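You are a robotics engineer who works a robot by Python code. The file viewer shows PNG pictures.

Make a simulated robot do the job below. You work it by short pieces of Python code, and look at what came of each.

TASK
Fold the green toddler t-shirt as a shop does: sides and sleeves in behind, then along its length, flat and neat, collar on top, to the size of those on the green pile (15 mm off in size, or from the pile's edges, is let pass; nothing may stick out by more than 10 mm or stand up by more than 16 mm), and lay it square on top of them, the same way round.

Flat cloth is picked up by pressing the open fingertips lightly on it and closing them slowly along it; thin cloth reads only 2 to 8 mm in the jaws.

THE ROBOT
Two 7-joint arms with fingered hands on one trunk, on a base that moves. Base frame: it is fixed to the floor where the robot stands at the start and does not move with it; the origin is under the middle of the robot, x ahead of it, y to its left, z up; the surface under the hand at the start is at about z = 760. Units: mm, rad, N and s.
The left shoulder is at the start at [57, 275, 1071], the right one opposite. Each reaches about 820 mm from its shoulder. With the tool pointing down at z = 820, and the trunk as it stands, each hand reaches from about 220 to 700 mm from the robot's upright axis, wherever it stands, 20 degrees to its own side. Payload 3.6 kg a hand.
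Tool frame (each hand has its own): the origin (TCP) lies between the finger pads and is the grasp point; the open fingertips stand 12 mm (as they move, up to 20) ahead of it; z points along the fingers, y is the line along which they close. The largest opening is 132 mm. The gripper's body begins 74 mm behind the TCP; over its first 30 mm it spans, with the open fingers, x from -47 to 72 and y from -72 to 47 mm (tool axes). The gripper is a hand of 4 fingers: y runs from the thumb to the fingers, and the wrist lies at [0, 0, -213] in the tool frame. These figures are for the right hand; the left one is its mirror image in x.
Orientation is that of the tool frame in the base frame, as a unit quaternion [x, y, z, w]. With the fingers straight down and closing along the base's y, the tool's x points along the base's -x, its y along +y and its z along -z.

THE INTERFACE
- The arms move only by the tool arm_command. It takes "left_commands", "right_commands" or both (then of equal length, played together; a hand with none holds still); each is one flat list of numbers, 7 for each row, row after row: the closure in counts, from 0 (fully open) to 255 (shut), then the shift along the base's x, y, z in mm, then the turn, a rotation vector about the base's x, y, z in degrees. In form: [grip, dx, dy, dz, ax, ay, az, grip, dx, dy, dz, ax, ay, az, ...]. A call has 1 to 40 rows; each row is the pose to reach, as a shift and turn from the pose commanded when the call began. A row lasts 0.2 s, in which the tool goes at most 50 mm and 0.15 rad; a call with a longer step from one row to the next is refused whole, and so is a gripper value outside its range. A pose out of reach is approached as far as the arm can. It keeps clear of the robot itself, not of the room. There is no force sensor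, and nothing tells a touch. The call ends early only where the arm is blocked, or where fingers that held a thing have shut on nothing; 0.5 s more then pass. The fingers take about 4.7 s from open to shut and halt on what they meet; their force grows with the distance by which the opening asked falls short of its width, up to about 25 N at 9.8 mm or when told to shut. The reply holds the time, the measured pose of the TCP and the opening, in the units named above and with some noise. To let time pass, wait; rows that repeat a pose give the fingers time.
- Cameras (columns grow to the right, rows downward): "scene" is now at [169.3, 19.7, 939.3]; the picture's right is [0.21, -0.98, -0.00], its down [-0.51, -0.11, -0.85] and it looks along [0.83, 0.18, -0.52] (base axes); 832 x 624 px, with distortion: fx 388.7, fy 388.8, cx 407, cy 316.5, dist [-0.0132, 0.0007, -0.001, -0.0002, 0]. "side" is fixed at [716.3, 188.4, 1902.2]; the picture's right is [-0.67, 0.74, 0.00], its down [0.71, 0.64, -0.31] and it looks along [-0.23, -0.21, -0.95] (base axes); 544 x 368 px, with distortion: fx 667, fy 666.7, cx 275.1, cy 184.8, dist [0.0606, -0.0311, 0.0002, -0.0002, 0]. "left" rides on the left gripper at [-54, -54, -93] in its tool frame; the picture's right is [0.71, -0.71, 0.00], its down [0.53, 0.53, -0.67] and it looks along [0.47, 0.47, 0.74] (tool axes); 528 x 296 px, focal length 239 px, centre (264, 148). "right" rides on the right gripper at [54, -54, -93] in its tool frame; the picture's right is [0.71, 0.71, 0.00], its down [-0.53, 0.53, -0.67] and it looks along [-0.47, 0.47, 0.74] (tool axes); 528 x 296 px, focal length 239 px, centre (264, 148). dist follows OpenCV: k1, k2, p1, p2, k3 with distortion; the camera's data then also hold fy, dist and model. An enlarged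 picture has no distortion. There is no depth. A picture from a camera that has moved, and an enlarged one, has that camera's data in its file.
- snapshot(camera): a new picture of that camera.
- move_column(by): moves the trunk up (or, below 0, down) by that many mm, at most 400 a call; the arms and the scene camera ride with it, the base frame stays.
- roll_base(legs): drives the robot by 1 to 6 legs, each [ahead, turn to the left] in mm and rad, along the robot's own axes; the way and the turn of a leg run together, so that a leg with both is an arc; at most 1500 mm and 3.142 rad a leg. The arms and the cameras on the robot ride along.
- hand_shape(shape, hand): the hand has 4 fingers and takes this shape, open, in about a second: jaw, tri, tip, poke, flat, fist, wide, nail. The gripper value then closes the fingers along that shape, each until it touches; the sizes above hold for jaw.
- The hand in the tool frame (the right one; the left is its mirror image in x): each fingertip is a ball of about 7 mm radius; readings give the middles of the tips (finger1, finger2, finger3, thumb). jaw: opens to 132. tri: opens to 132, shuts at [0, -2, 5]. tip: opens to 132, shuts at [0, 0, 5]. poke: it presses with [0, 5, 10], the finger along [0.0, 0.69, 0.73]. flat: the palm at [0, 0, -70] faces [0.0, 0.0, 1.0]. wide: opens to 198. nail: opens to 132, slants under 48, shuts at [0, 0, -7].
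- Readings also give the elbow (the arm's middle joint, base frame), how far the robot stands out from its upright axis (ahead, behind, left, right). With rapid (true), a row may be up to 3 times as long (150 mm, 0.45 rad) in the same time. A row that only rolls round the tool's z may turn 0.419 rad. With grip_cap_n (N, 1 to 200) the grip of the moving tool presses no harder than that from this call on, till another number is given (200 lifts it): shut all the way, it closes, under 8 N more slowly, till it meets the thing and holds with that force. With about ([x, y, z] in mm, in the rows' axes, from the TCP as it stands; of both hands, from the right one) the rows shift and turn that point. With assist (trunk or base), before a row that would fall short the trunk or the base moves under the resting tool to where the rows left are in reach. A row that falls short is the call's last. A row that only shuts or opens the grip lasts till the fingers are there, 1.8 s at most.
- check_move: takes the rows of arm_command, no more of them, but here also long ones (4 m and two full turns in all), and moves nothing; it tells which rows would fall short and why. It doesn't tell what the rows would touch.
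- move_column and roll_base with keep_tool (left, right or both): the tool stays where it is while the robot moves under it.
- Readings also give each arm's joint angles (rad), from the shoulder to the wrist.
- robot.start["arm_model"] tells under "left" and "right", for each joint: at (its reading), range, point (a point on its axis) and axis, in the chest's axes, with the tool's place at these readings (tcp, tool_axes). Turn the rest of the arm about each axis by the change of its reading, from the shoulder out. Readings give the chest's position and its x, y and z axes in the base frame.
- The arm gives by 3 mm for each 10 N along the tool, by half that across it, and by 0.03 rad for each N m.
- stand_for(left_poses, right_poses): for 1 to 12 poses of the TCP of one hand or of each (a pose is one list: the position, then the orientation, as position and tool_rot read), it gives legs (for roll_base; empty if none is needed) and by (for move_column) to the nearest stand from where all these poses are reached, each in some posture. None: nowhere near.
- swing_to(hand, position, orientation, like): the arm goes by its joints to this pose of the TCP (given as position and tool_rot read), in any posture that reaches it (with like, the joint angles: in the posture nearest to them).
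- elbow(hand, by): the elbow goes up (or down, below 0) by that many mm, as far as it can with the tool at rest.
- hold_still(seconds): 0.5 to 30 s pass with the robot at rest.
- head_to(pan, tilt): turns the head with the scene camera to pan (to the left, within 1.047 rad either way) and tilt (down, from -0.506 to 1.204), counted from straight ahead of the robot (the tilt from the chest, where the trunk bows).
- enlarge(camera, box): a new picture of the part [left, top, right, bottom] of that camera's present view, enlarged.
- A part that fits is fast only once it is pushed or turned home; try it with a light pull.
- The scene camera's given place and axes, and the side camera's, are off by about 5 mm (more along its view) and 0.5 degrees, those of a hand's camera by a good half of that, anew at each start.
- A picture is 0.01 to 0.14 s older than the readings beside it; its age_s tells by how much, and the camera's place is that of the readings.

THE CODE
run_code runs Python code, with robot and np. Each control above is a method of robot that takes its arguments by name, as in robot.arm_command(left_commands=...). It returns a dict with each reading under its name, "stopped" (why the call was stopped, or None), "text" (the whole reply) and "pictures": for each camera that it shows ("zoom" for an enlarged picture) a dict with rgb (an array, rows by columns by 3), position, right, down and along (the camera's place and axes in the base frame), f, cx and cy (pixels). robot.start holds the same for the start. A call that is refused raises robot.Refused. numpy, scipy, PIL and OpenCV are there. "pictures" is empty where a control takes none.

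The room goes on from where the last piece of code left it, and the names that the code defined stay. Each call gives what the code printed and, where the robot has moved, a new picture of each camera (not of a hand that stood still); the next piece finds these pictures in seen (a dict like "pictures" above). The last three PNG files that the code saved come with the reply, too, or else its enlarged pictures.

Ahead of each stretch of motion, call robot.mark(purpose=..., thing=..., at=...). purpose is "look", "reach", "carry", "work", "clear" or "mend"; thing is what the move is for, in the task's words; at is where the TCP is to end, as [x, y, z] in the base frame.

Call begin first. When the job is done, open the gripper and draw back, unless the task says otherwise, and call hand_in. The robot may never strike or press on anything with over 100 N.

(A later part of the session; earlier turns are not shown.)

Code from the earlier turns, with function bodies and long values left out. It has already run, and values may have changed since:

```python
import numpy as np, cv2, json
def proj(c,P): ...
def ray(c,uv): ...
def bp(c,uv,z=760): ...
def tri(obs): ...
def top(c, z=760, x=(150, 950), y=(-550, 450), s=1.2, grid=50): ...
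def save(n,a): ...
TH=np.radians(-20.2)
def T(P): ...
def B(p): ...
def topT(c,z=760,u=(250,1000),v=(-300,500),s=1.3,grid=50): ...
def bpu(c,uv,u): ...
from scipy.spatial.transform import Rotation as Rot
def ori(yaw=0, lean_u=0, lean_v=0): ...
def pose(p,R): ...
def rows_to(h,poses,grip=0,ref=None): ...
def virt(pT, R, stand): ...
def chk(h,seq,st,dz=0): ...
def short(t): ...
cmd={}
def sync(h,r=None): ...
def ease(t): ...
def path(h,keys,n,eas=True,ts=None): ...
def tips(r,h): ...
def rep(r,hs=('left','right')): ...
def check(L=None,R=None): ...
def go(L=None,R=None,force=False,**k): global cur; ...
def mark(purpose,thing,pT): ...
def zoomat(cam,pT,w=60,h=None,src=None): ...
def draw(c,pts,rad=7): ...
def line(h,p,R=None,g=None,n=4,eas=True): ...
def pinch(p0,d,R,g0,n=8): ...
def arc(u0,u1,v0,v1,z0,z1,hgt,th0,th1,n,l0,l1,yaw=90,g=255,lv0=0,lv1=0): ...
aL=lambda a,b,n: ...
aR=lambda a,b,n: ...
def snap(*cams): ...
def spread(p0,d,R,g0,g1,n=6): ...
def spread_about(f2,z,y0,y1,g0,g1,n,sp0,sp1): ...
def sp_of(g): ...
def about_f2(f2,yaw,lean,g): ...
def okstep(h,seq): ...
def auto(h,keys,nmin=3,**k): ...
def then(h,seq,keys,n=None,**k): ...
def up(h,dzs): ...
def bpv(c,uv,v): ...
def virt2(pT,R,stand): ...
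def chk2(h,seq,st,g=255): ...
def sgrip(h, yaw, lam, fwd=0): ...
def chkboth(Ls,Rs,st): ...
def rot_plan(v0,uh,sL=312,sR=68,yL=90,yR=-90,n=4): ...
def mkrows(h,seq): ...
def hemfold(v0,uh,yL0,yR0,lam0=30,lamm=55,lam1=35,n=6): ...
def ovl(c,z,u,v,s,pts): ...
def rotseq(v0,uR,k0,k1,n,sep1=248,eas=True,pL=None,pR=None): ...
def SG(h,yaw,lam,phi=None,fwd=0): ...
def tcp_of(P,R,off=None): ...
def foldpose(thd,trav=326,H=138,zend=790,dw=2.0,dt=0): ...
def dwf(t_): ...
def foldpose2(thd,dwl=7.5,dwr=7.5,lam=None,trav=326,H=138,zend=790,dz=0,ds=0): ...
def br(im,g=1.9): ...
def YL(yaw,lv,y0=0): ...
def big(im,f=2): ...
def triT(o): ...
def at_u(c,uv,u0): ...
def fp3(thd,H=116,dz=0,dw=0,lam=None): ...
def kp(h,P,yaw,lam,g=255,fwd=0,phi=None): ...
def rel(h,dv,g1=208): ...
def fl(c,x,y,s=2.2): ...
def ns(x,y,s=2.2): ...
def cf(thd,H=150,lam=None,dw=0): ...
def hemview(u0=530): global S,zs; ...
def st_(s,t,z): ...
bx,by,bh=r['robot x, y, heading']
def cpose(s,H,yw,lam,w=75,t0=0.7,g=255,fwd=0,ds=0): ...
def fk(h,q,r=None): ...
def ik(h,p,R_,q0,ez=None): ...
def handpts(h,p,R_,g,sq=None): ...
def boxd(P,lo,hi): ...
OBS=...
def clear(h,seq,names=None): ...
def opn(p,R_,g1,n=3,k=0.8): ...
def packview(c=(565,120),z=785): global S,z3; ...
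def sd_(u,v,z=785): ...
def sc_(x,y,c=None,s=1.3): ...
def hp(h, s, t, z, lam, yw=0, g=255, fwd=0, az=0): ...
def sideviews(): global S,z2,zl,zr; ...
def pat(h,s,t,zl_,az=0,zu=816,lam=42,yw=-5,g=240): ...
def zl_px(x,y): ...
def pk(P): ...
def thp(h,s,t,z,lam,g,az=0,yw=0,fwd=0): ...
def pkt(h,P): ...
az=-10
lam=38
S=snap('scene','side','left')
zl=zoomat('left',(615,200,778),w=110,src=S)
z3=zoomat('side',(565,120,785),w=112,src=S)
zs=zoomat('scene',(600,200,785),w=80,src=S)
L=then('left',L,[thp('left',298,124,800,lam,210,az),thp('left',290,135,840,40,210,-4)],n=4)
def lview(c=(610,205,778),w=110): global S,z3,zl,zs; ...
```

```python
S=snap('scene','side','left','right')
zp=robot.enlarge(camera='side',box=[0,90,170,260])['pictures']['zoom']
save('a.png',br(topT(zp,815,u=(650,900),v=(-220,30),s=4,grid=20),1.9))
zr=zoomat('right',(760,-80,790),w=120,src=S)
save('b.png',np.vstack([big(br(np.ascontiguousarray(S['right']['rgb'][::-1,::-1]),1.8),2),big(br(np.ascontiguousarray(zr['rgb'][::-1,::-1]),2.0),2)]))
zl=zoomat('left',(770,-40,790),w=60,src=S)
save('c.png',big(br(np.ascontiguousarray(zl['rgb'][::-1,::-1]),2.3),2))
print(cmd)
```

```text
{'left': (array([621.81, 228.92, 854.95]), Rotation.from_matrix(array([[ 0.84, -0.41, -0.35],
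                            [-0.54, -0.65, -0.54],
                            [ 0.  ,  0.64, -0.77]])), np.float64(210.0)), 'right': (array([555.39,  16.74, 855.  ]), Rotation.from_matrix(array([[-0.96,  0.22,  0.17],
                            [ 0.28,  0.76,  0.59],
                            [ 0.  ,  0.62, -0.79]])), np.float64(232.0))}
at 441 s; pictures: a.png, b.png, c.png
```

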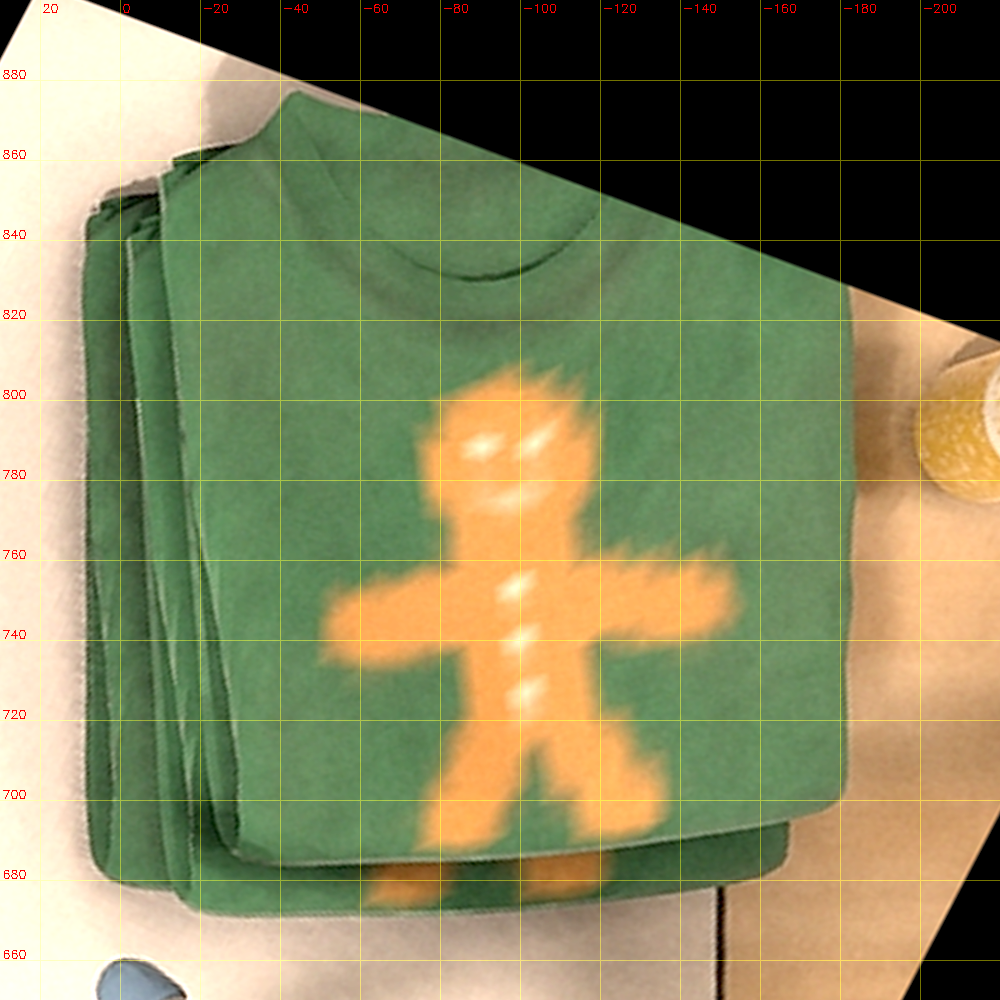

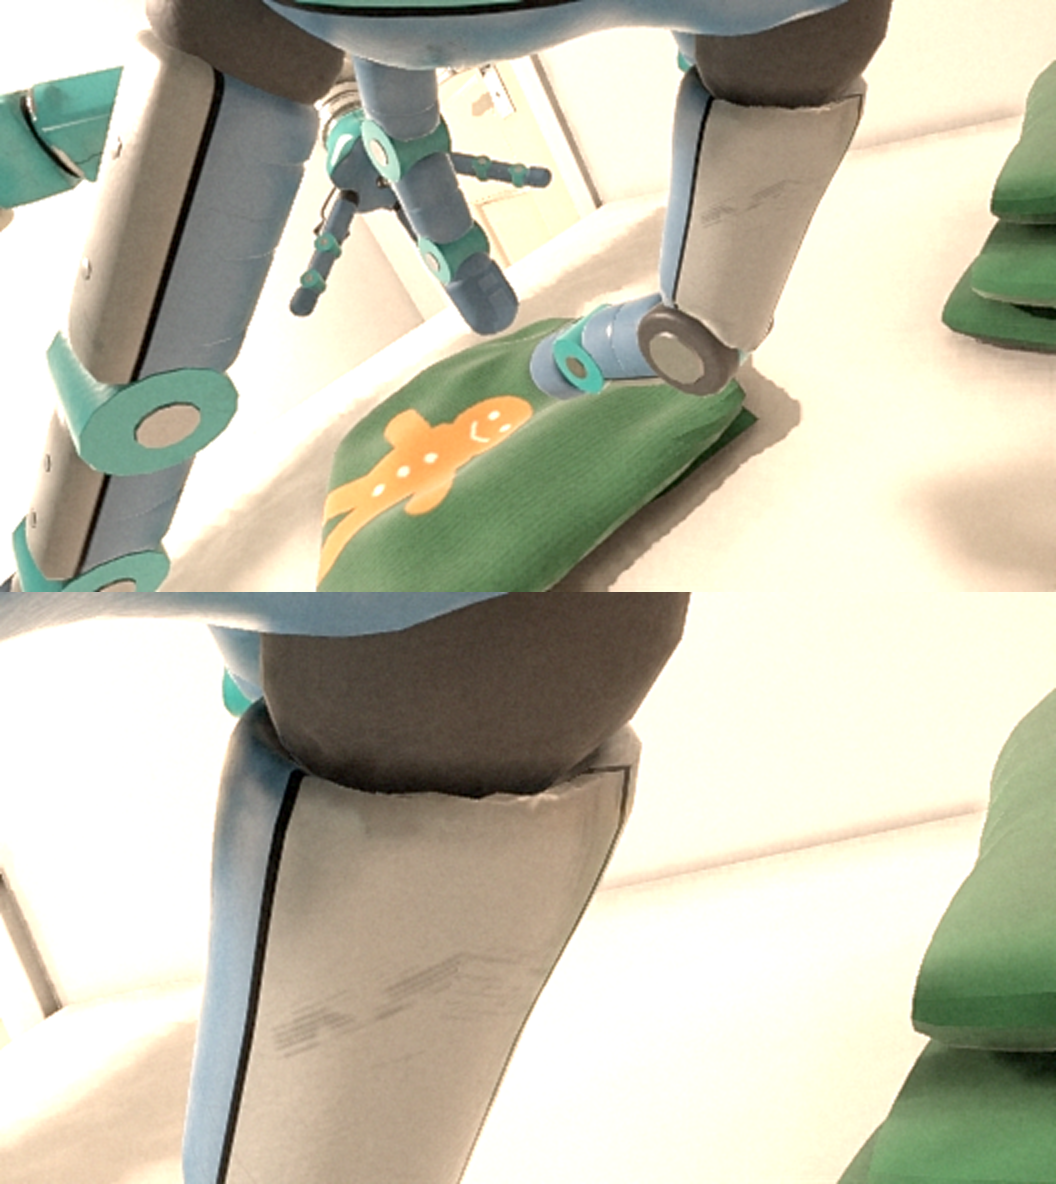

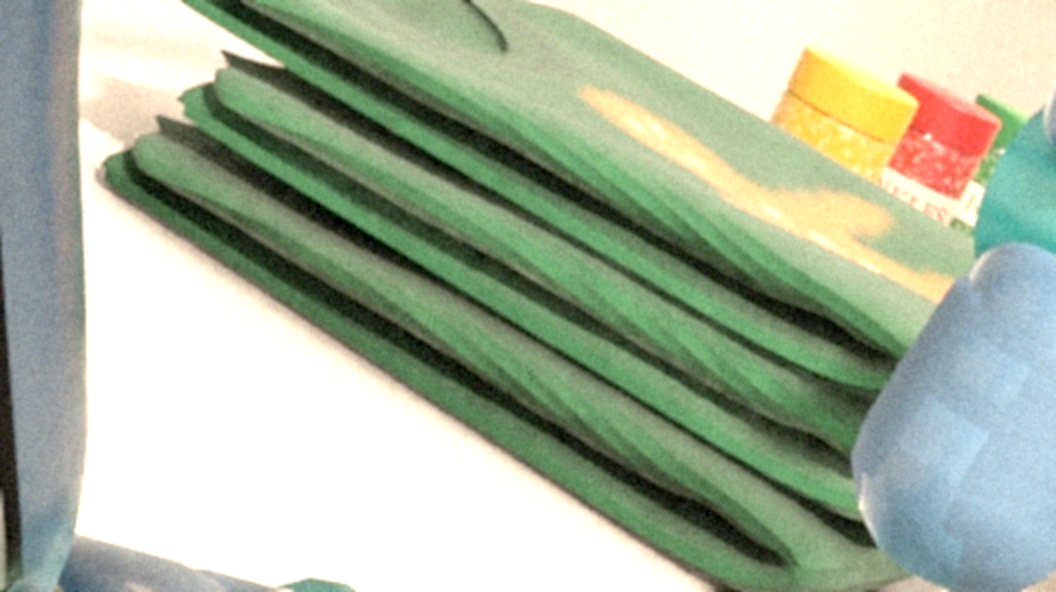

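```python
print(robot.start['text'][:1500])
def pp(h,u,v,z,lam,az,g=210,yw=0,fwd=0,phi=0):
    # thumb-outside pose in table frame; az>0 brings the wrist toward the robot; true -> told
    a=az if h=='left' else -az
    R_=SG(h,180-yw if h=='left' else yw,lam,phi+a,fwd)
    return (np.array([u,v-(7.5 if h=='left' else 2),z],float),R_,g)
for azz in (0,15,25,35):
  for u in (770,790,810):
    print(azz,u,chkboth([pp('left',u,-25,840,40,azz)],[pp('right',u,-150,840,40,azz)],(86,-88,0))[:230])
p,R_,g=pp('left',800,-25,840,40,25);print(T(R_.apply([0,0,-213])));p,R_,g=pp('right',800,-25,840,40,25);print(T(R_.apply([0,0,-213])))
L=[(*virt2(*pp('left',790,-25,840,40,0)[:2],(86,-88,0)),210)]
print(check(L))
```

```text
time: 0.0
left_position: [436.0, 167.0, 1033.0]
left_tool_rot: [-0.001, 1.0, -0.004, 0.0]
left_finger_gap: 131.8
left_shape: jaw
left_fingertips: [[-73.2, 0.9, 5.1], [-0.3, 72.9, 5.0], [72.7, -0.3, 5.0], [-0.4, -72.4, 4.7]]
left_joint angles: [1.93, 1.018, -1.297, 1.751, -1.133, 1.689, -0.386]
left_elbow: [303.1, 422.0, 1199.1]
right_position: [497.8, -181.8, 989.9]
right_tool_rot: [-0.002, 1.0, -0.001, 0.003]
right_finger_gap: 131.8
right_shape: jaw
right_fingertips: [[71.8, 0.4, 4.6], [-0.7, 71.4, 5.0], [-71.7, 0.2, 4.7], [-0.1, -73.1, 5.2]]
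right_joint angles: [1.798, 0.937, -1.286, 1.559, 1.857, -1.691, -0.548]
right_elbow: [324.9, -411.0, 1162.0]
trunk travel left (down, up): [-324.0, 351.0]
robot x, y, heading: [-1.7, 2.7, -0.001]
stands out: [580.0, 260.0, 490.0, 480.0]
chest position: [17.6, 0.1, 1046.9]
chest axes: [[0.9968, 0.0, -0.0794], [0.0, 1.0, 0.0], [0.0794, 0.0, 0.9968]]
head pan, tilt: [0.213, 0.546]
0 770 left hand: row 1 (row 1: the arm is stretched; short by 53.0 mm and 0.157 rad || right hand: row 1 (row 1: the arm is stretched; short by 18.0 mm and 0.0 rad
0 790 left hand: row 1 (row 1: the arm is stretched; short by 85.0 mm and 0.227 rad; no clear posture reaches the last pose from here; it does with the base 100.0 mm ahead and 0.0 to the left; it does with the tool turned by [-0.087, -0
0 810 left hand: row 1 (row 1: the arm is stretched; short by 109.0 mm and 0.244 rad; no clear posture reaches the last pose from here; it does with the base 100.0 mm ahead and 0.0 to the left and the trunk moved by -150.0; it does with
15 770 ok
15 790 left hand: row 1 (row 1: the arm is stretched; short by 12.0 mm and 0.052 rad || right hand: row 1 (row 1: the arm is stretched; short by 5.0 mm and 0.0 rad
15 810 left hand: row 1 (row 1: the arm is stretched; short by 77.0 mm and 0.314 rad || right hand: row 1 (row 1: the arm is stretched; short by 28.0 mm and 0.035 rad
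25 770 ok
25 790 ok
25 810 left hand: row 1 (row 1: the arm is stretched; short by 7.0 mm and 0.035 rad
35 770 ok
35 790 ok
35 810 ok
[-57.86 124.09 163.17]
[ -57.86 -124.09  163.17]
left hand would fall short: row 1 (row 1: the arm is stretched; short by 85.0 mm and 0.209 rad; no clear posture reaches the last pose from here; it does with the base 100.0 mm ahead and 0.0 to the left; it does with the tool turned by [-0.087, -0.384, 0.332] rad about the base axes; with assist the robot looks for a place from which the rows are in reach)
at 441 s; pictures: scene, side
```

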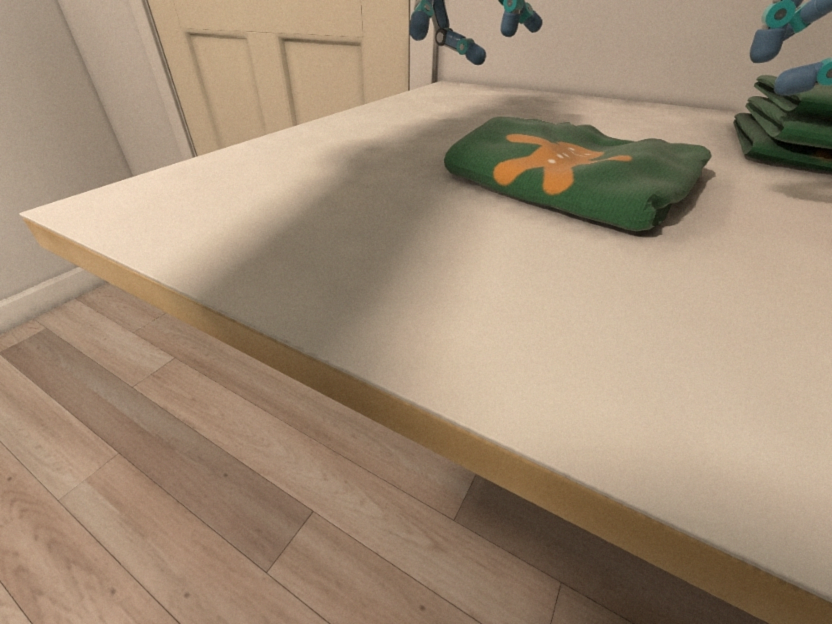

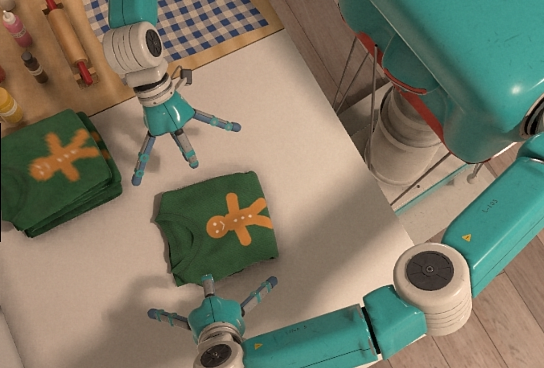

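```python
zt=robot.enlarge(camera='side',box=[280,0,544,290])['pictures']['zoom']
im=br(zt['rgb'],1.6).copy()
def drw(im,c,pts,col):
    uv=proj(c,B(np.array(pts,float)))
    for a,b in zip(uv[:-1],uv[1:]):
        if np.isfinite(a).all() and np.isfinite(b).all(): cv2.line(im,tuple(np.int32(a)),tuple(np.int32(b)),col,1)
drw(im,zt,[(272,v,760) for v in range(-200,449,50)],(255,0,0))
drw(im,zt,[(215,v,760) for v in range(-200,449,50)],(255,255,0))
drw(im,zt,[(31,19,z) for z in range(0,1100,50)],(0,0,255))
save('a.png',im)
def hq(h,s,t,z,lam,az,g=210,yw=0,fwd=0): return hp(h,s,t,z,lam,yw,g,fwd,az if h=='left' else -az)
for st in [(84,-40,0),(84,-70,0),(84,-88,0),(84,-20,0)]:
    print(st)
    print('  pick ',chkboth([hq('left',272,100,790,40,27),hq('left',272,62,780,40,27),hq('left',272,62,950,40,27)],[hq('right',272,-95,790,40,27),hq('right',272,-55,780,40,27),hq('right',272,-55,950,40,27)],st)[:300])
    print('  place',chkboth([pp('left',700,-25,950,40,27),pp('left',797,-28,840,40,27),pp('left',780,5,840,40,27)],[pp('right',700,-150,950,40,27),pp('right',797,-146,840,40,27),pp('right',780,-180,840,40,27)],st)[:300])
    print('  clamp',chkboth([pp('left',730,-15,827,40,15)],[pp('right',740,-190,827,40,15)],st)[:300])
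```

```text
(84, -40, 0)
  pick  ok
  place ok
  clamp ok
(84, -70, 0)
  pick  ok
  place ok
  clamp ok
(84, -88, 0)
  pick  ok
  place ok
  clamp ok
(84, -20, 0)
  pick  ok
  place left hand: row 2 (row 2: the arm is stretched; short by 6.0 mm and 0.0 rad
  clamp ok
at 441 s; pictures: scene, side, a.png
```

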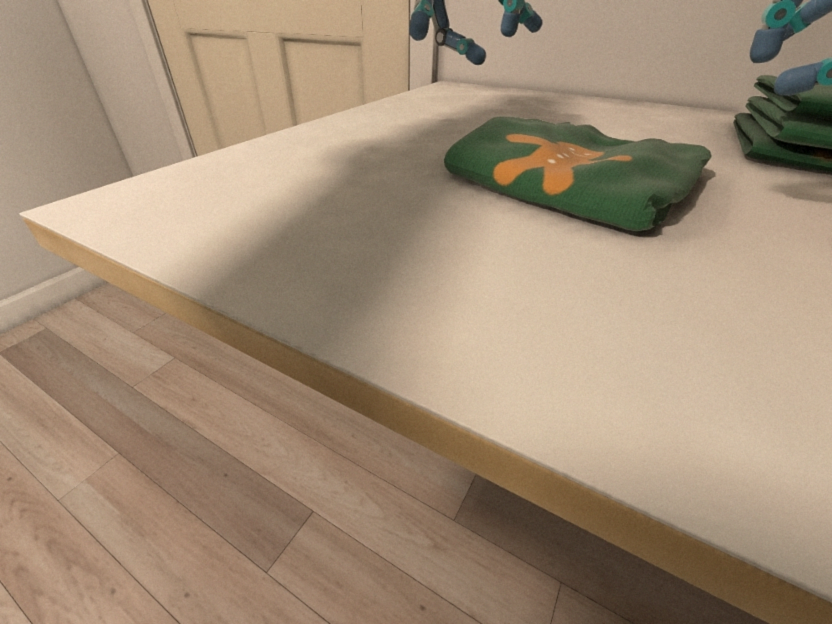

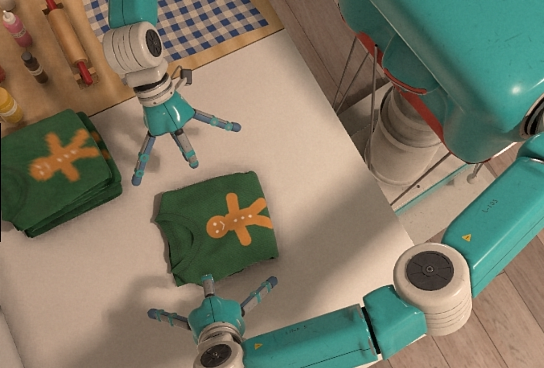

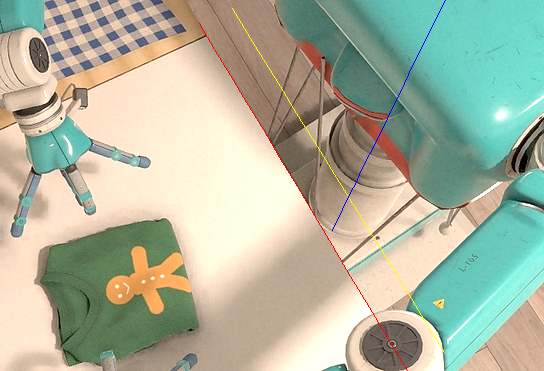

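```python
def maxu(h,v,az,st,z=840,lam=40):
    lo,hi=740,860
    for _ in range(5):
        m=(lo+hi)/2
        P=[(*virt2(*pp(h,u_,v,z_,lam,az)[:2],st),210) for u_,z_ in ((700,900),(m,z))]
        t=check(P,None) if h=='left' else check(None,P)
        if t.startswith('every'): lo=m
        else: hi=m
    return lo
for st in [(85,18,-3),(85,16,-6),(85,14,-9),(85,0,-4)]:
    print(st,[maxu('left',-28,a,st) for a in (27,35)],[maxu('right',-146,a,st) for a in (22,27,35)])
```

```text
(85, 18, -3) [796.25, 811.25] [792.5, 803.75, 818.75]
(85, 16, -6) [815.0, 826.25] [777.5, 788.75, 803.75]
(85, 14, -9) [830.0, 845.0] [762.5, 773.75, 788.75]
(85, 0, -4) [807.5, 822.5] [788.75, 800.0, 815.0]
at 441 s; pictures: scene, side
```

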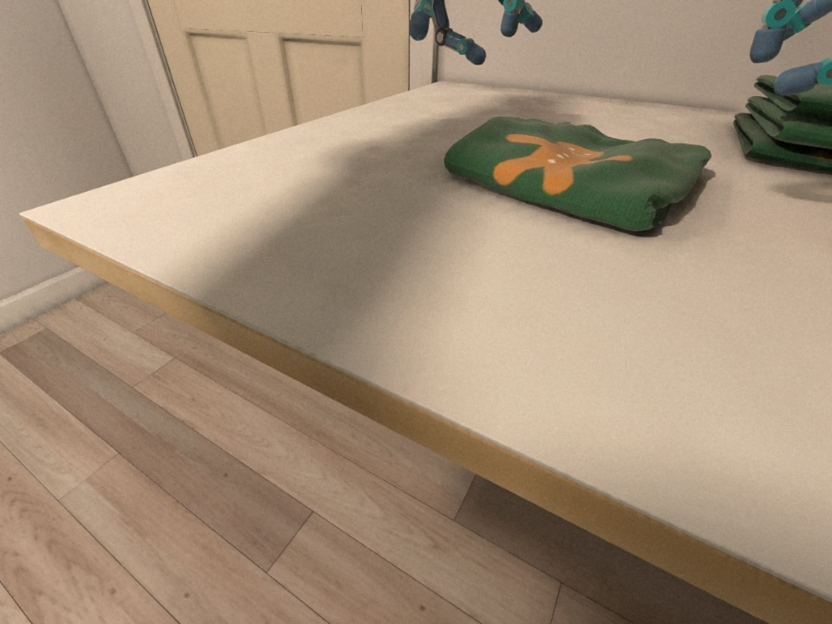

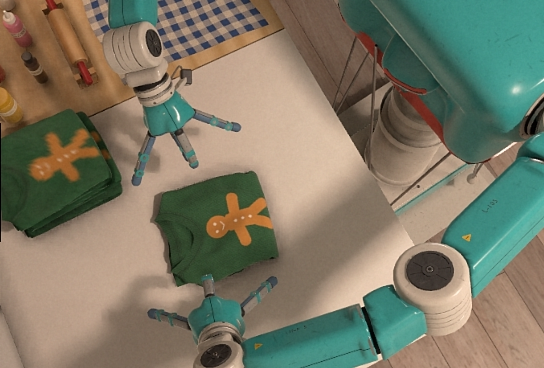

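```python
def standT(): 
    p=T([bx,by,0]);return p[0],p[1],np.degrees(bh-TH)
print(standT())
u0,v0,h0=standT()
def ride(h,du,dv,dh):
    p,R_,g=cmd[h];Rz=Rot.from_rotvec([0,0,np.radians(dh)])
    return (Rz.apply(p-[u0,v0,0])+[u0+du,v0+dv,0],Rz*R_,g)
dh=-3-h0
for h in ('left','right'):
    print(h,clear(h,[ride(h,54*k,1.5*k,dh*k) for k in np.linspace(0,1,6)]),ride(h,54,1.5,dh)[0])
assert min([v[0] for v in clear('right',[ride('right',54*k,1.5*k,dh*k) for k in np.linspace(0,1,6)]).values()]+[99])>10
mark('reach','green pile',ride('right',54,1.5,dh)[0])
r=robot.roll_base(legs=[[53,float(np.radians(dh))]])
cur=r;bx,by,bh=r['robot x, y, heading'];sync('left');sync('right')
print(r['stopped'],standT(),cmd['left'][0],cmd['right'][0]);print(r['text'])
```

```text
(np.float64(31.274812124078316), np.float64(18.965656503364286), np.float64(6.735491814425655))
left {} [702.81 127.53 854.95]
right {'pile2': (34.1, 3)} [601.47 -70.36 855.  ]
None (np.float64(85.78445016568693), np.float64(34.439484748915405), np.float64(-3.0047907027983425)) [704.91 136.82 855.4 ] [602.55 -61.95 855.  ]
time: 443.0
left_position: [708.8, -115.0, 855.4]
left_tool_rot: [0.876, -0.338, -0.124, 0.321]
left_finger_gap: 22.6
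left_shape: tip
left_fingertips: [[-96.9, 0.3, -9.8], [0.0, 17.2, 4.1], [95.3, -0.6, -7.8], [-0.6, -17.6, 4.5]]
left_joint angles: [1.738, 0.627, -1.744, 0.639, -0.426, 1.471, 1.464]
left_elbow: [567.0, 155.9, 1049.0]
right_position: [544.1, -266.2, 855.0]
right_tool_rot: [0.213, 0.921, 0.317, 0.074]
right_finger_gap: 9.8
right_shape: tip
right_fingertips: [[93.9, 0.3, -6.8], [0.0, 11.9, 5.4], [-96.1, -0.3, -9.2], [0.0, -11.6, 4.4]]
right_joint angles: [1.55, 0.925, -1.281, 1.635, 1.99, -0.96, -0.611]
right_elbow: [234.8, -529.0, 1034.0]
trunk travel left (down, up): [-277.0, 399.0]
robot x, y, heading: [92.4, 2.7, -0.405]
stands out: [710.0, 260.0, 410.0, 500.0]
chest position: [116.2, -10.5, 999.5]
chest axes: [[0.9121, -0.3936, -0.115], [0.3962, 0.9181, -0.0001], [0.1056, -0.0455, 0.9934]]
head pan, tilt: [0.419, 0.681]
at 443 s; pictures: scene, right, left, side
```

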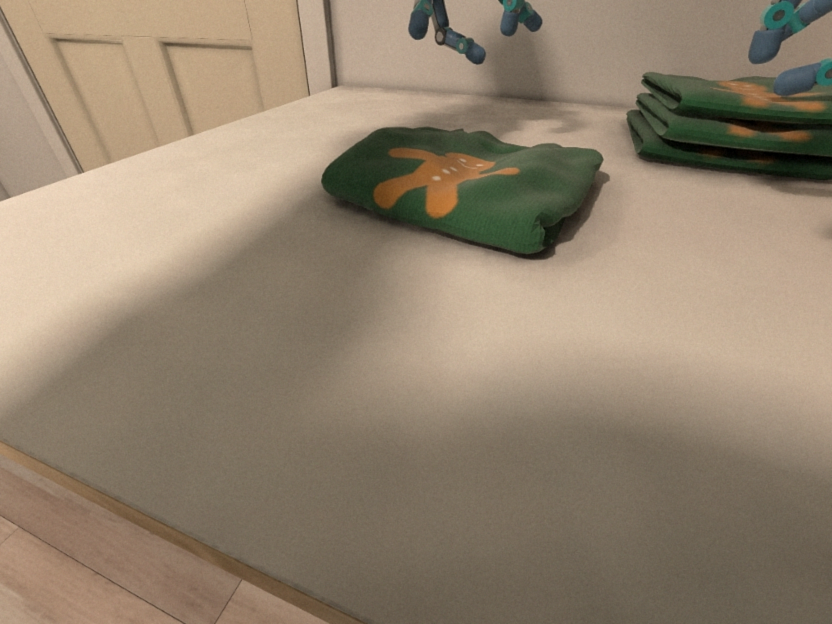

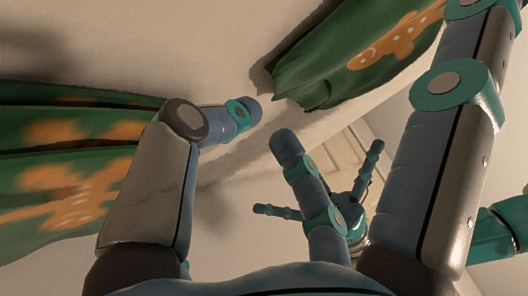

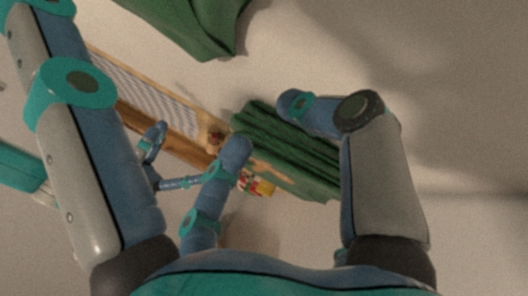

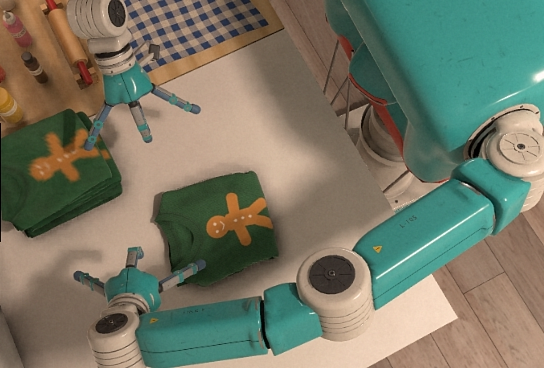

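```python
mark('look','green pile',cmd['right'][0])
r=robot.head_to(pan=-0.05,tilt=0.45);cur=r
S=snap('scene','side','left','right')
print(T(S['scene']['position']))
def marktips(c,im,r=None,k=1):
    r=r or cur;im=im.copy()
    for h in ('left','right'):
        for P in tips(r,h):
            uv=proj(c,B(P))
            if np.isfinite(uv).all(): cv2.circle(im,tuple(np.int32(np.round(uv*k))),3,(255,0,0),-1)
    return im
za=robot.enlarge(camera='side',box=[60,220,220,330])['pictures']['zoom']
zb=robot.enlarge(camera='side',box=[60,65,220,175])['pictures']['zoom']
save('a.png',np.vstack([marktips(za,big(br(za['rgb'],1.6),2),k=2),marktips(zb,big(br(zb['rgb'],1.6),2),k=2)]))
save('b.png',marktips(S['scene'],big(br(S['scene']['rgb'],1.6),1.5),k=1.5))
zs=zoomat('scene',(700,-90,795),w=130,src=S)
save('c.png',big(br(zs['rgb'],1.8),1.4))
print(tips(cur,'left'),tips(cur,'right'))
```

```text
[261.52  17.27 898.8 ]
[[617.11 178.59 862.9 ]
 [698.76 122.   863.19]
 [795.09 106.02 860.74]
 [708.05 146.61 840.39]] [[508.67 -56.41 860.42]
 [603.79 -49.44 858.07]
 [697.48 -77.77 862.19]
 [601.85 -68.48 844.39]]
at 444 s; pictures: scene, side, a.png, b.png, c.png
```

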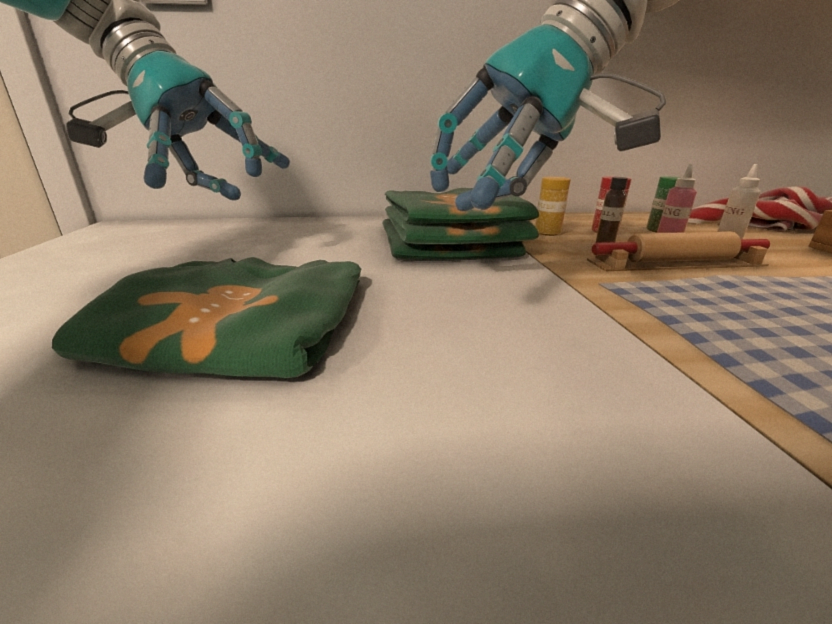

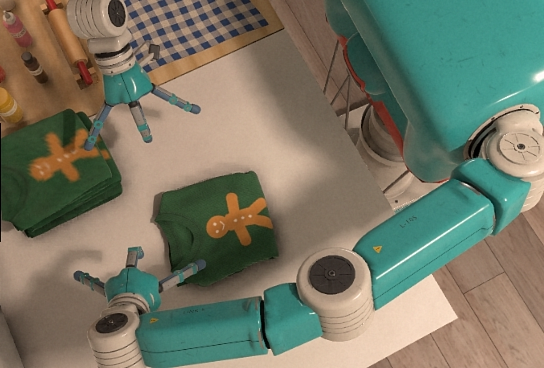

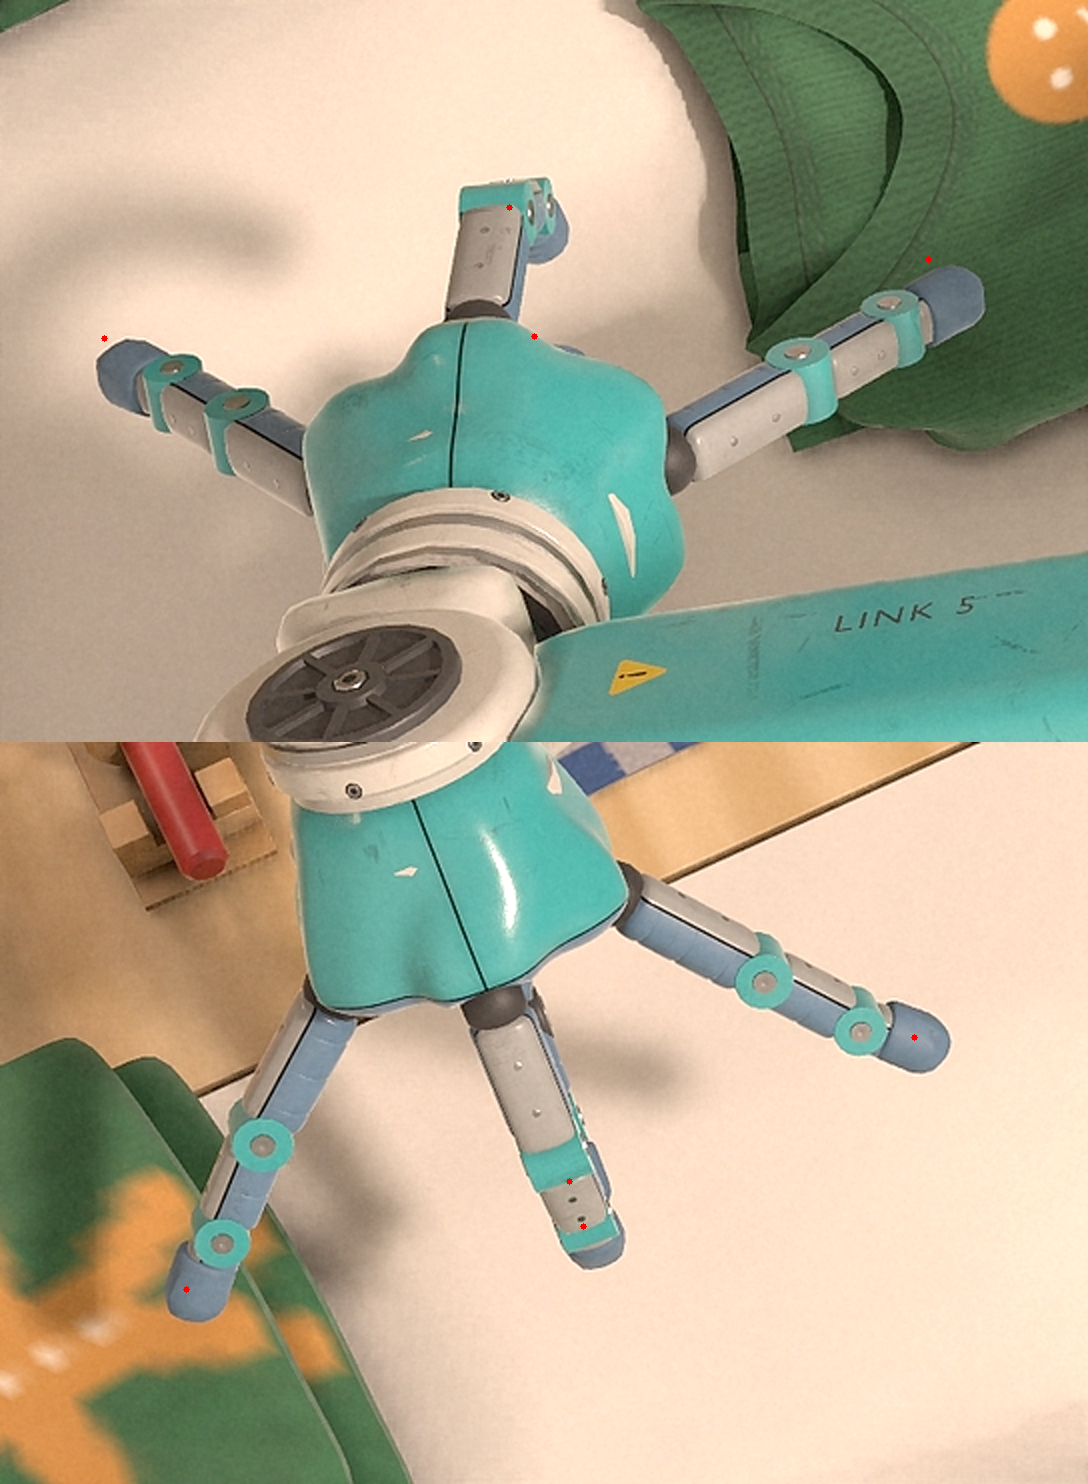

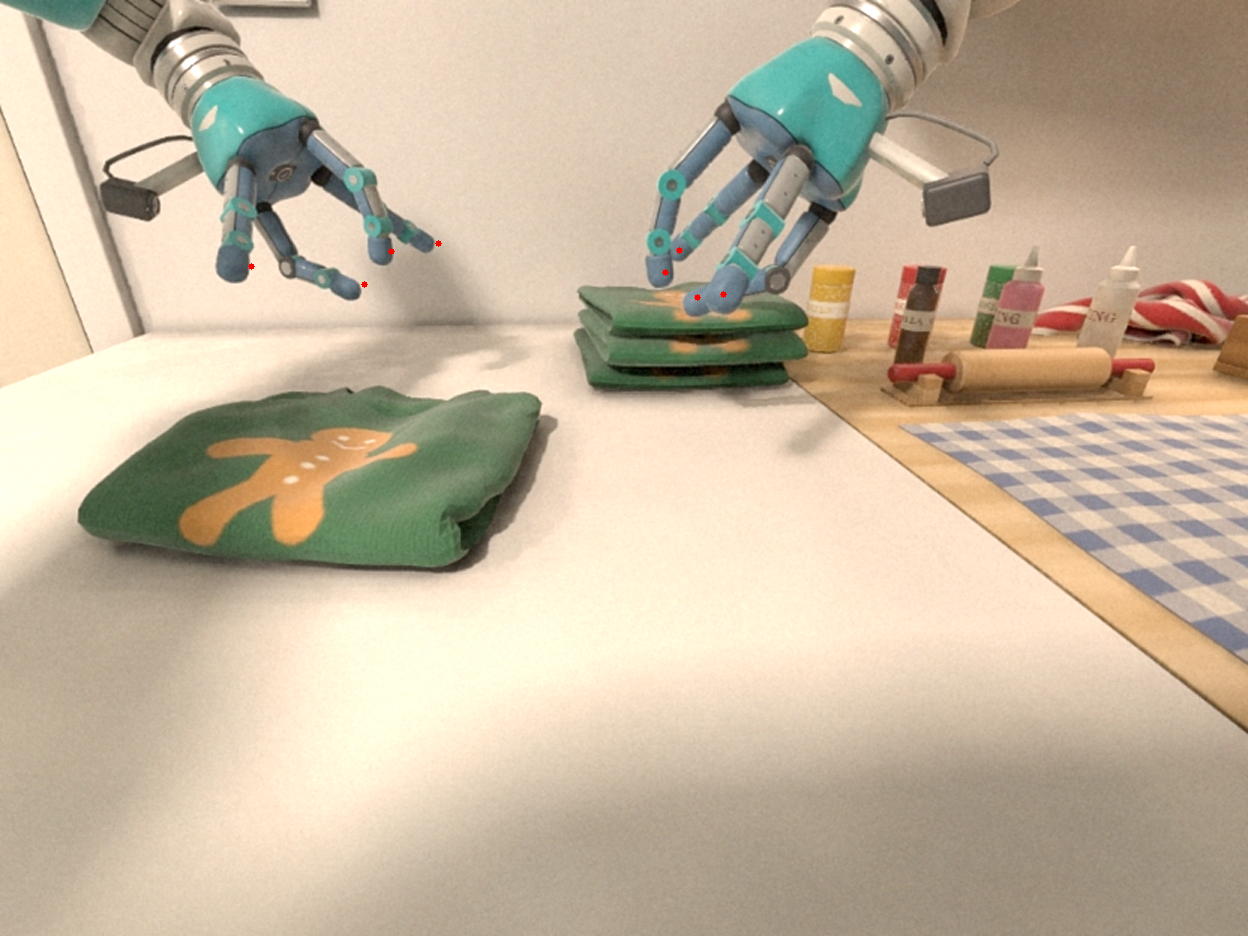

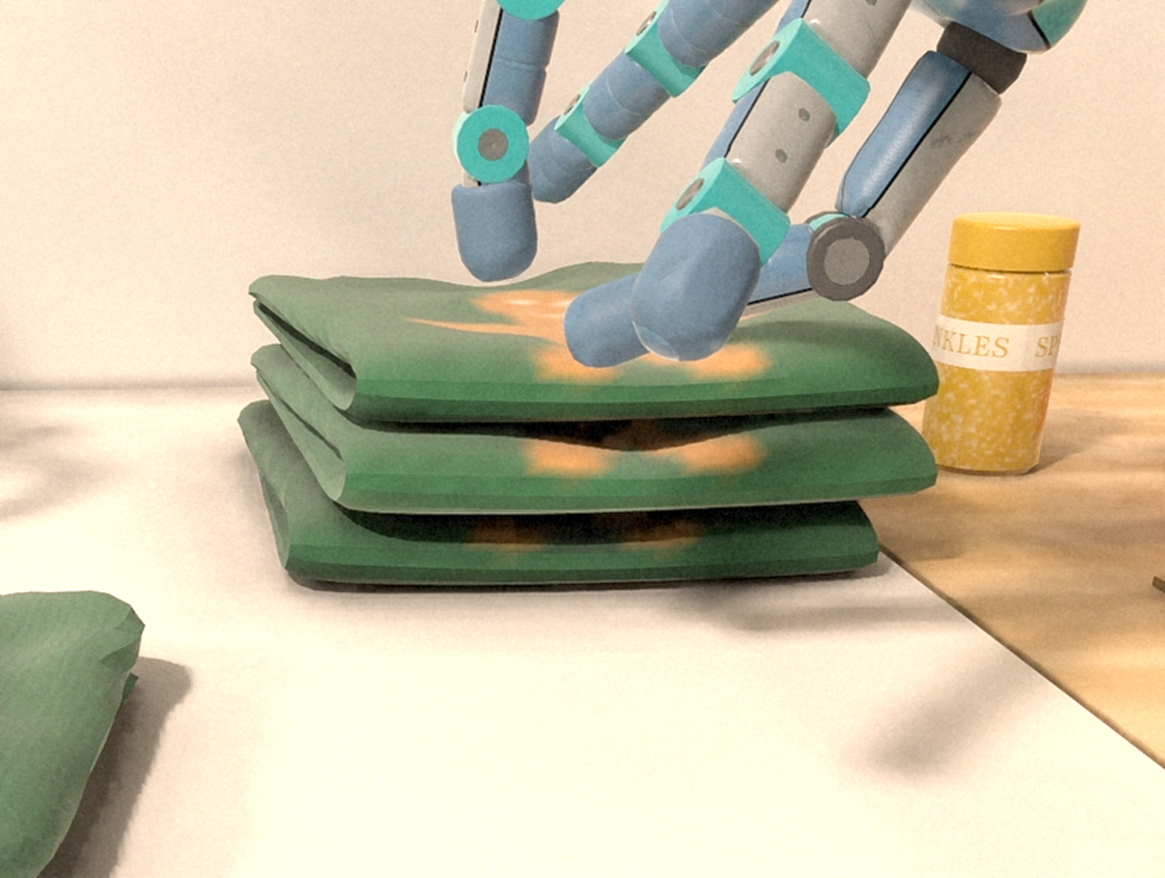

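```python
zp=robot.enlarge(camera='side',box=[0,90,170,260])['pictures']['zoom']
def sp_(u,v,z=815): return (zp,proj(zp,B((u,v,z))))
for name,(u,v),xy in [('top near-left',(687,-30),(357,400)),('top near-right',(703,-181),(938,385)),('top L shoulder',(856,-10),(250,290)),('mid near-left',(674,-18),(345,492)),('mid near-right',(686,-166),(936,478)),('mid L shoulder',(841,-2),(252,358)),('bot near-left',(682,4),(288,565)),('bot L shoulder',(845,8),(240,418))]:
    print(name,*triT([sp_(u,v),sc_(*xy,c=zs,s=1.4)]))
for name,xy,u in [('top underside',(500,421),690),('mid underside',(500,512),678),('bot underside',(500,583),682),('top crest left',(330,280),800),('top far',(600,263),860),('bot right',(878,552),690)]:
    print(name,at_u(zs,(xy[0]/1.4,xy[1]/1.4),u))
```

```text
top near-left [687.33 -30.54 810.66] [1.2 1.2]
top near-right [ 703.76 -184.81  807.53] [0.3 0.3]
top L shoulder [856.86 -11.9  811.56] [0.5 0.5]
mid near-left [675.46 -26.41 791.06] [1.2 1.2]
mid near-right [ 688.15 -180.85  786.93] [0.4 0.4]
mid L shoulder [846.11 -11.6  791.53] [0.4 0.4]
bot near-left [685.05 -12.5  770.09] [0.8 0.8]
bot L shoulder [854.7   -8.4  770.43] [0.6 0.6]
top underside [690.   -65.65 803.7 ]
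mid underside [678.   -64.2  783.85]
bot underside [682.   -65.7  764.26]
top crest left [800.   -33.58 822.58]
top far [ 860.   -130.72  818.27]
bot right [ 690.   -168.4   766.89]
at 444 s; pictures: 1314_zoom.png
```

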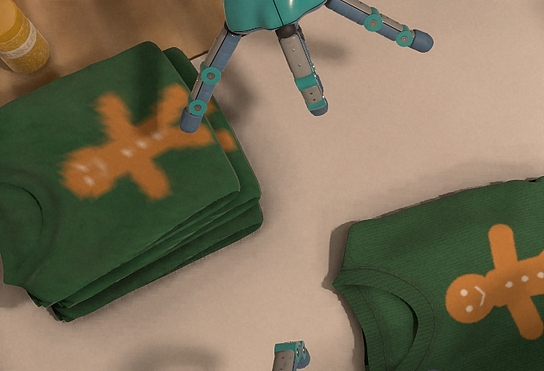

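```python
for n,a,b in [('pin handle',(594,249),(88,84)),('vanilla top',(620,180),(27,57)),('pink tip',(690,166),(8,25)),('jar top',(555,180),(1,100))]:
    print(n,*triT([(S['scene'],a),(S['side'],b)]))
print(T(bp(S['scene'],(588,262),760)),T(bp(S['scene'],(607,273),760)),T(bp(S['scene'],(606,246),760)),T(bp(S['scene'],(549,235),760)),T(bp(S['scene'],(672,236),760)))
zq=robot.enlarge(camera='side',box=[0,0,170,150])['pictures']['zoom']
save('a.png',br(topT(zq,770,u=(580,860),v=(-400,-140),s=3.5,grid=20),1.7))
```

```text
pin handle [ 654.88 -230.82  779.21] [0.6 0.6]
vanilla top [ 726.15 -290.7   842.95] [0.5 0.5]
pink tip [ 726.08 -366.87  854.63] [10.1 10.1]
jar top [ 796.87 -240.59  834.58] [2.2 2.2]
[ 668.39 -235.96  760.  ] [ 630.18 -236.48  760.  ] [ 730.64 -295.26  760.  ] [ 794.28 -245.42  760.  ] [ 771.4 -421.2  760. ]
at 444 s; pictures: a.png
```

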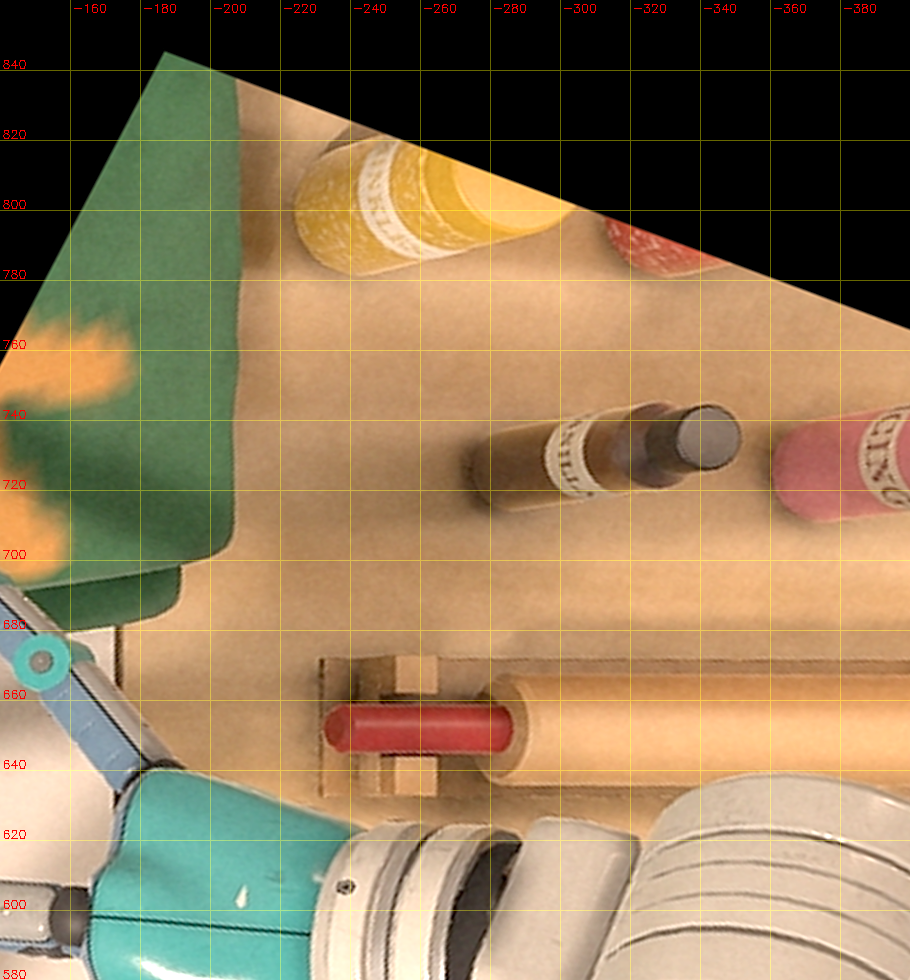

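```python
OBS.update({'jar':((779,-270,760),(824,-224,842)),'vanilla':((710,-308,760),(742,-276,847)),'pin':((630,-480,760),(674,-229,802)),'pink':((706,-402,760),(747,-360,875)),
 'pile0':((680,-175,760),(875,-4,780)),'pile1':((672,-186,780),(872,-10,800)),'pile2':((684,-187,800),(882,-12,823))})
DV={'left':9.5,'right':2.0}
def tp(h,u,v,z,lam,g,az=0,yw=0,fwd=0,phi=0):
    a=az if h=='left' else -az
    R_=SG(h,180-yw if h=='left' else yw,lam,phi+a,fwd)
    return (np.array([u,v-DV[h],z],float)-T(R_.apply([0,-(sp_of(g)-1)/2,5])),R_,g)
g0=50;lam=32
keysR=[tp('right',665,-180,850,lam,100,8),tp('right',706,-203,815,lam,g0,12),tp('right',707,-203,790,lam,g0,12)]
keysL=[tp('left',730,25,835,lam,90,15),tp('left',735,12,812,lam,g0,15)]
n=16
Rr=path('right',keysR,n);L=path('left',keysL,n)
print(okstep('right',Rr),okstep('left',L),clear('right',Rr),clear('left',L));print(check(L,Rr))
push=[tp('right',707,v,790,lam,g0,12) for v in (-197,-192,-187,-182)]
print(clear('right',push))
p,R_,g=push[-1]
for q in ([0,-(sp_of(g)-2)/2,5],[0,(sp_of(g)-2)/2,5],[95,0,-8],[-95,0,-8]): print(p+T(R_.apply(q)))
```

```text
True True {'pile0': (24.7, 15), 'pile1': (12.2, 14), 'pile2': (2.2, 15), 'table': (22.5, 15), 'shelf': (25.3, 10), 'jar': (26.0, 15), 'vanilla': (33.7, 15), 'pin': (17.7, 15)} {'pile0': (25.3, 15), 'pile1': (10.2, 15), 'pile2': (7.7, 15)}
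every row is in reach
{'pile0': (6.3, 3), 'pile1': (-8.8, 3), 'pile2': (-0.9, 3), 'table': (22.5, 0), 'jar': (31.4, 0), 'vanilla': (39.6, 0), 'pin': (17.8, 0)}
[ 707.09 -183.59  790.26]
[727.79 -86.19 852.49]
[ 623.08 -121.87  832.4 ]
[ 808.93 -161.38  832.4 ]
at 444 s; pictures: scene, side
```

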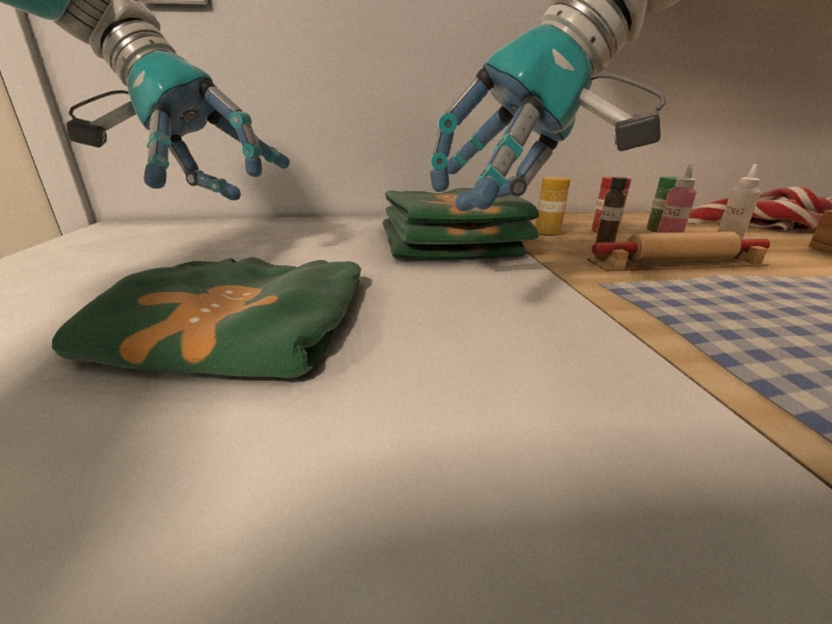

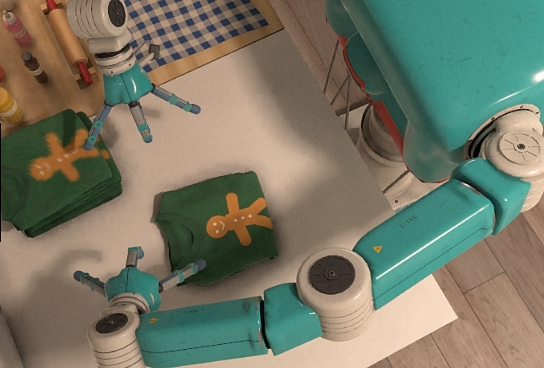

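```python
g0=50;lam=36;yw=7
keysR=[tp('right',655,-160,836,lam,120,5,4),tp('right',700,-203,815,lam,g0,12,yw),tp('right',707,-203,790,lam,g0,12,yw)]
keysL=[tp('left',730,35,832,lam,90,15,5),tp('left',735,12,812,lam,g0,15,yw)]
n=15
Rr=path('right',keysR,n);L=path('left',keysL,n)
cR=clear('right',Rr);cL=clear('left',L)
print(okstep('right',Rr),okstep('left',L),cR,cL)
def hh(L,Rr):
    d=[]
    for a,b in zip(L,Rr):
        P,r1=handpts('left',*a);Q,r2=handpts('right',*b)
        d.append((np.linalg.norm(P[:,None]-Q[None],axis=2)-r1[:,None]-r2[None]).min())
    return min(d)
print('hand-hand',hh(L,Rr))
if min(v[0] for v in cR.values())>7 and hh(L,Rr)>5:
    mark('reach','green pile',Rr[-1][0])
    r=go(L,Rr)
    S=snap('scene','side','left','right')
    zs=zoomat('scene',(700,-100,795),w=130,src=S)
    save('c.png',big(br(zs['rgb'],1.8),1.4))
    zp=robot.enlarge(camera='side',box=[0,90,170,260])['pictures']['zoom']
    save('a.png',br(topT(zp,810,u=(650,900),v=(-220,30),s=4,grid=20),1.9))
```

```text
True True {'pile0': (24.7, 14), 'pile1': (12.2, 13), 'pile2': (-1.6, 9), 'table': (22.5, 14), 'jar': (32.5, 14), 'vanilla': (31.9, 14), 'pin': (18.6, 14)} {'pile0': (25.3, 14), 'pile1': (10.2, 14), 'pile2': (7.7, 14)}
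hand-hand 24.13531361079948
at 444 s; pictures: none, as the robot has not moved
```

```python
keysR=[tp('right',640,-165,842,lam,120,5,4),tp('right',678,-203,826,lam,70,11,yw),tp('right',705,-206,803,lam,g0,12,yw),tp('right',707,-203,790,lam,g0,12,yw)]
n=15
Rr=path('right',keysR,n);L=path('left',keysL,n)
cR=clear('right',Rr);cL=clear('left',L)
print(okstep('right',Rr),okstep('left',L),cR,cL,hh(L,Rr))
def pview():
    global S,zs,zp
    S=snap('scene','side','left','right')
    zs=zoomat('scene',(700,-100,795),w=130,src=S)
    save('c.png',big(br(zs['rgb'],1.8),1.4))
    zp=robot.enlarge(camera='side',box=[0,90,170,260])['pictures']['zoom']
    save('a.png',br(topT(zp,810,u=(650,900),v=(-220,30),s=4,grid=20),1.9))
if min(v[0] for v in cR.values())>7 and hh(L,Rr)>5:
    mark('reach','green pile',Rr[-1][0])
    r=go(L,Rr)
    pview()
```

```text
True True {'pile0': (24.7, 14), 'pile1': (12.2, 14), 'pile2': (11.8, 14), 'table': (22.5, 14), 'jar': (32.5, 14), 'vanilla': (29.6, 12), 'pin': (18.6, 14)} {'pile0': (25.3, 14), 'pile1': (10.2, 14), 'pile2': (7.7, 14)} 24.135313610799372
stopped: None t 447.8
left tcp [739.38 -42.29 850.7 ] err [-0.19  0.16  0.11] rot err 0.007 gap 106.1 
   f2 [745.2  -93.85 880.57] th [734.12   2.24 810.9 ] tool [-0.6, 59.6, 5.6] [-0.7, -59.6, 6.5] 
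   q [1.899, 0.332, -1.894, 0.709, -0.499, 0.88, 2.197] elbow [ 471.51  241.78 1070.  ]
right tcp [ 709.03 -159.91  828.6 ] err [-0.19 -0.04  0.01] rot err 0.001 gap 104.5 
   f2 [ 712.06 -108.71  857.65] th [ 707.09 -205.72  788.72] tool [0.6, 58.6, 6.3] [-0.3, -60.5, 5.7] 
   q [1.484, 0.822, -1.213, 1.077, 2.056, -1.168, -1.091] elbow [ 414.96 -395.12 1007.1 ]
at 448 s; pictures: scene, right, left, side, c.png, a.png
```

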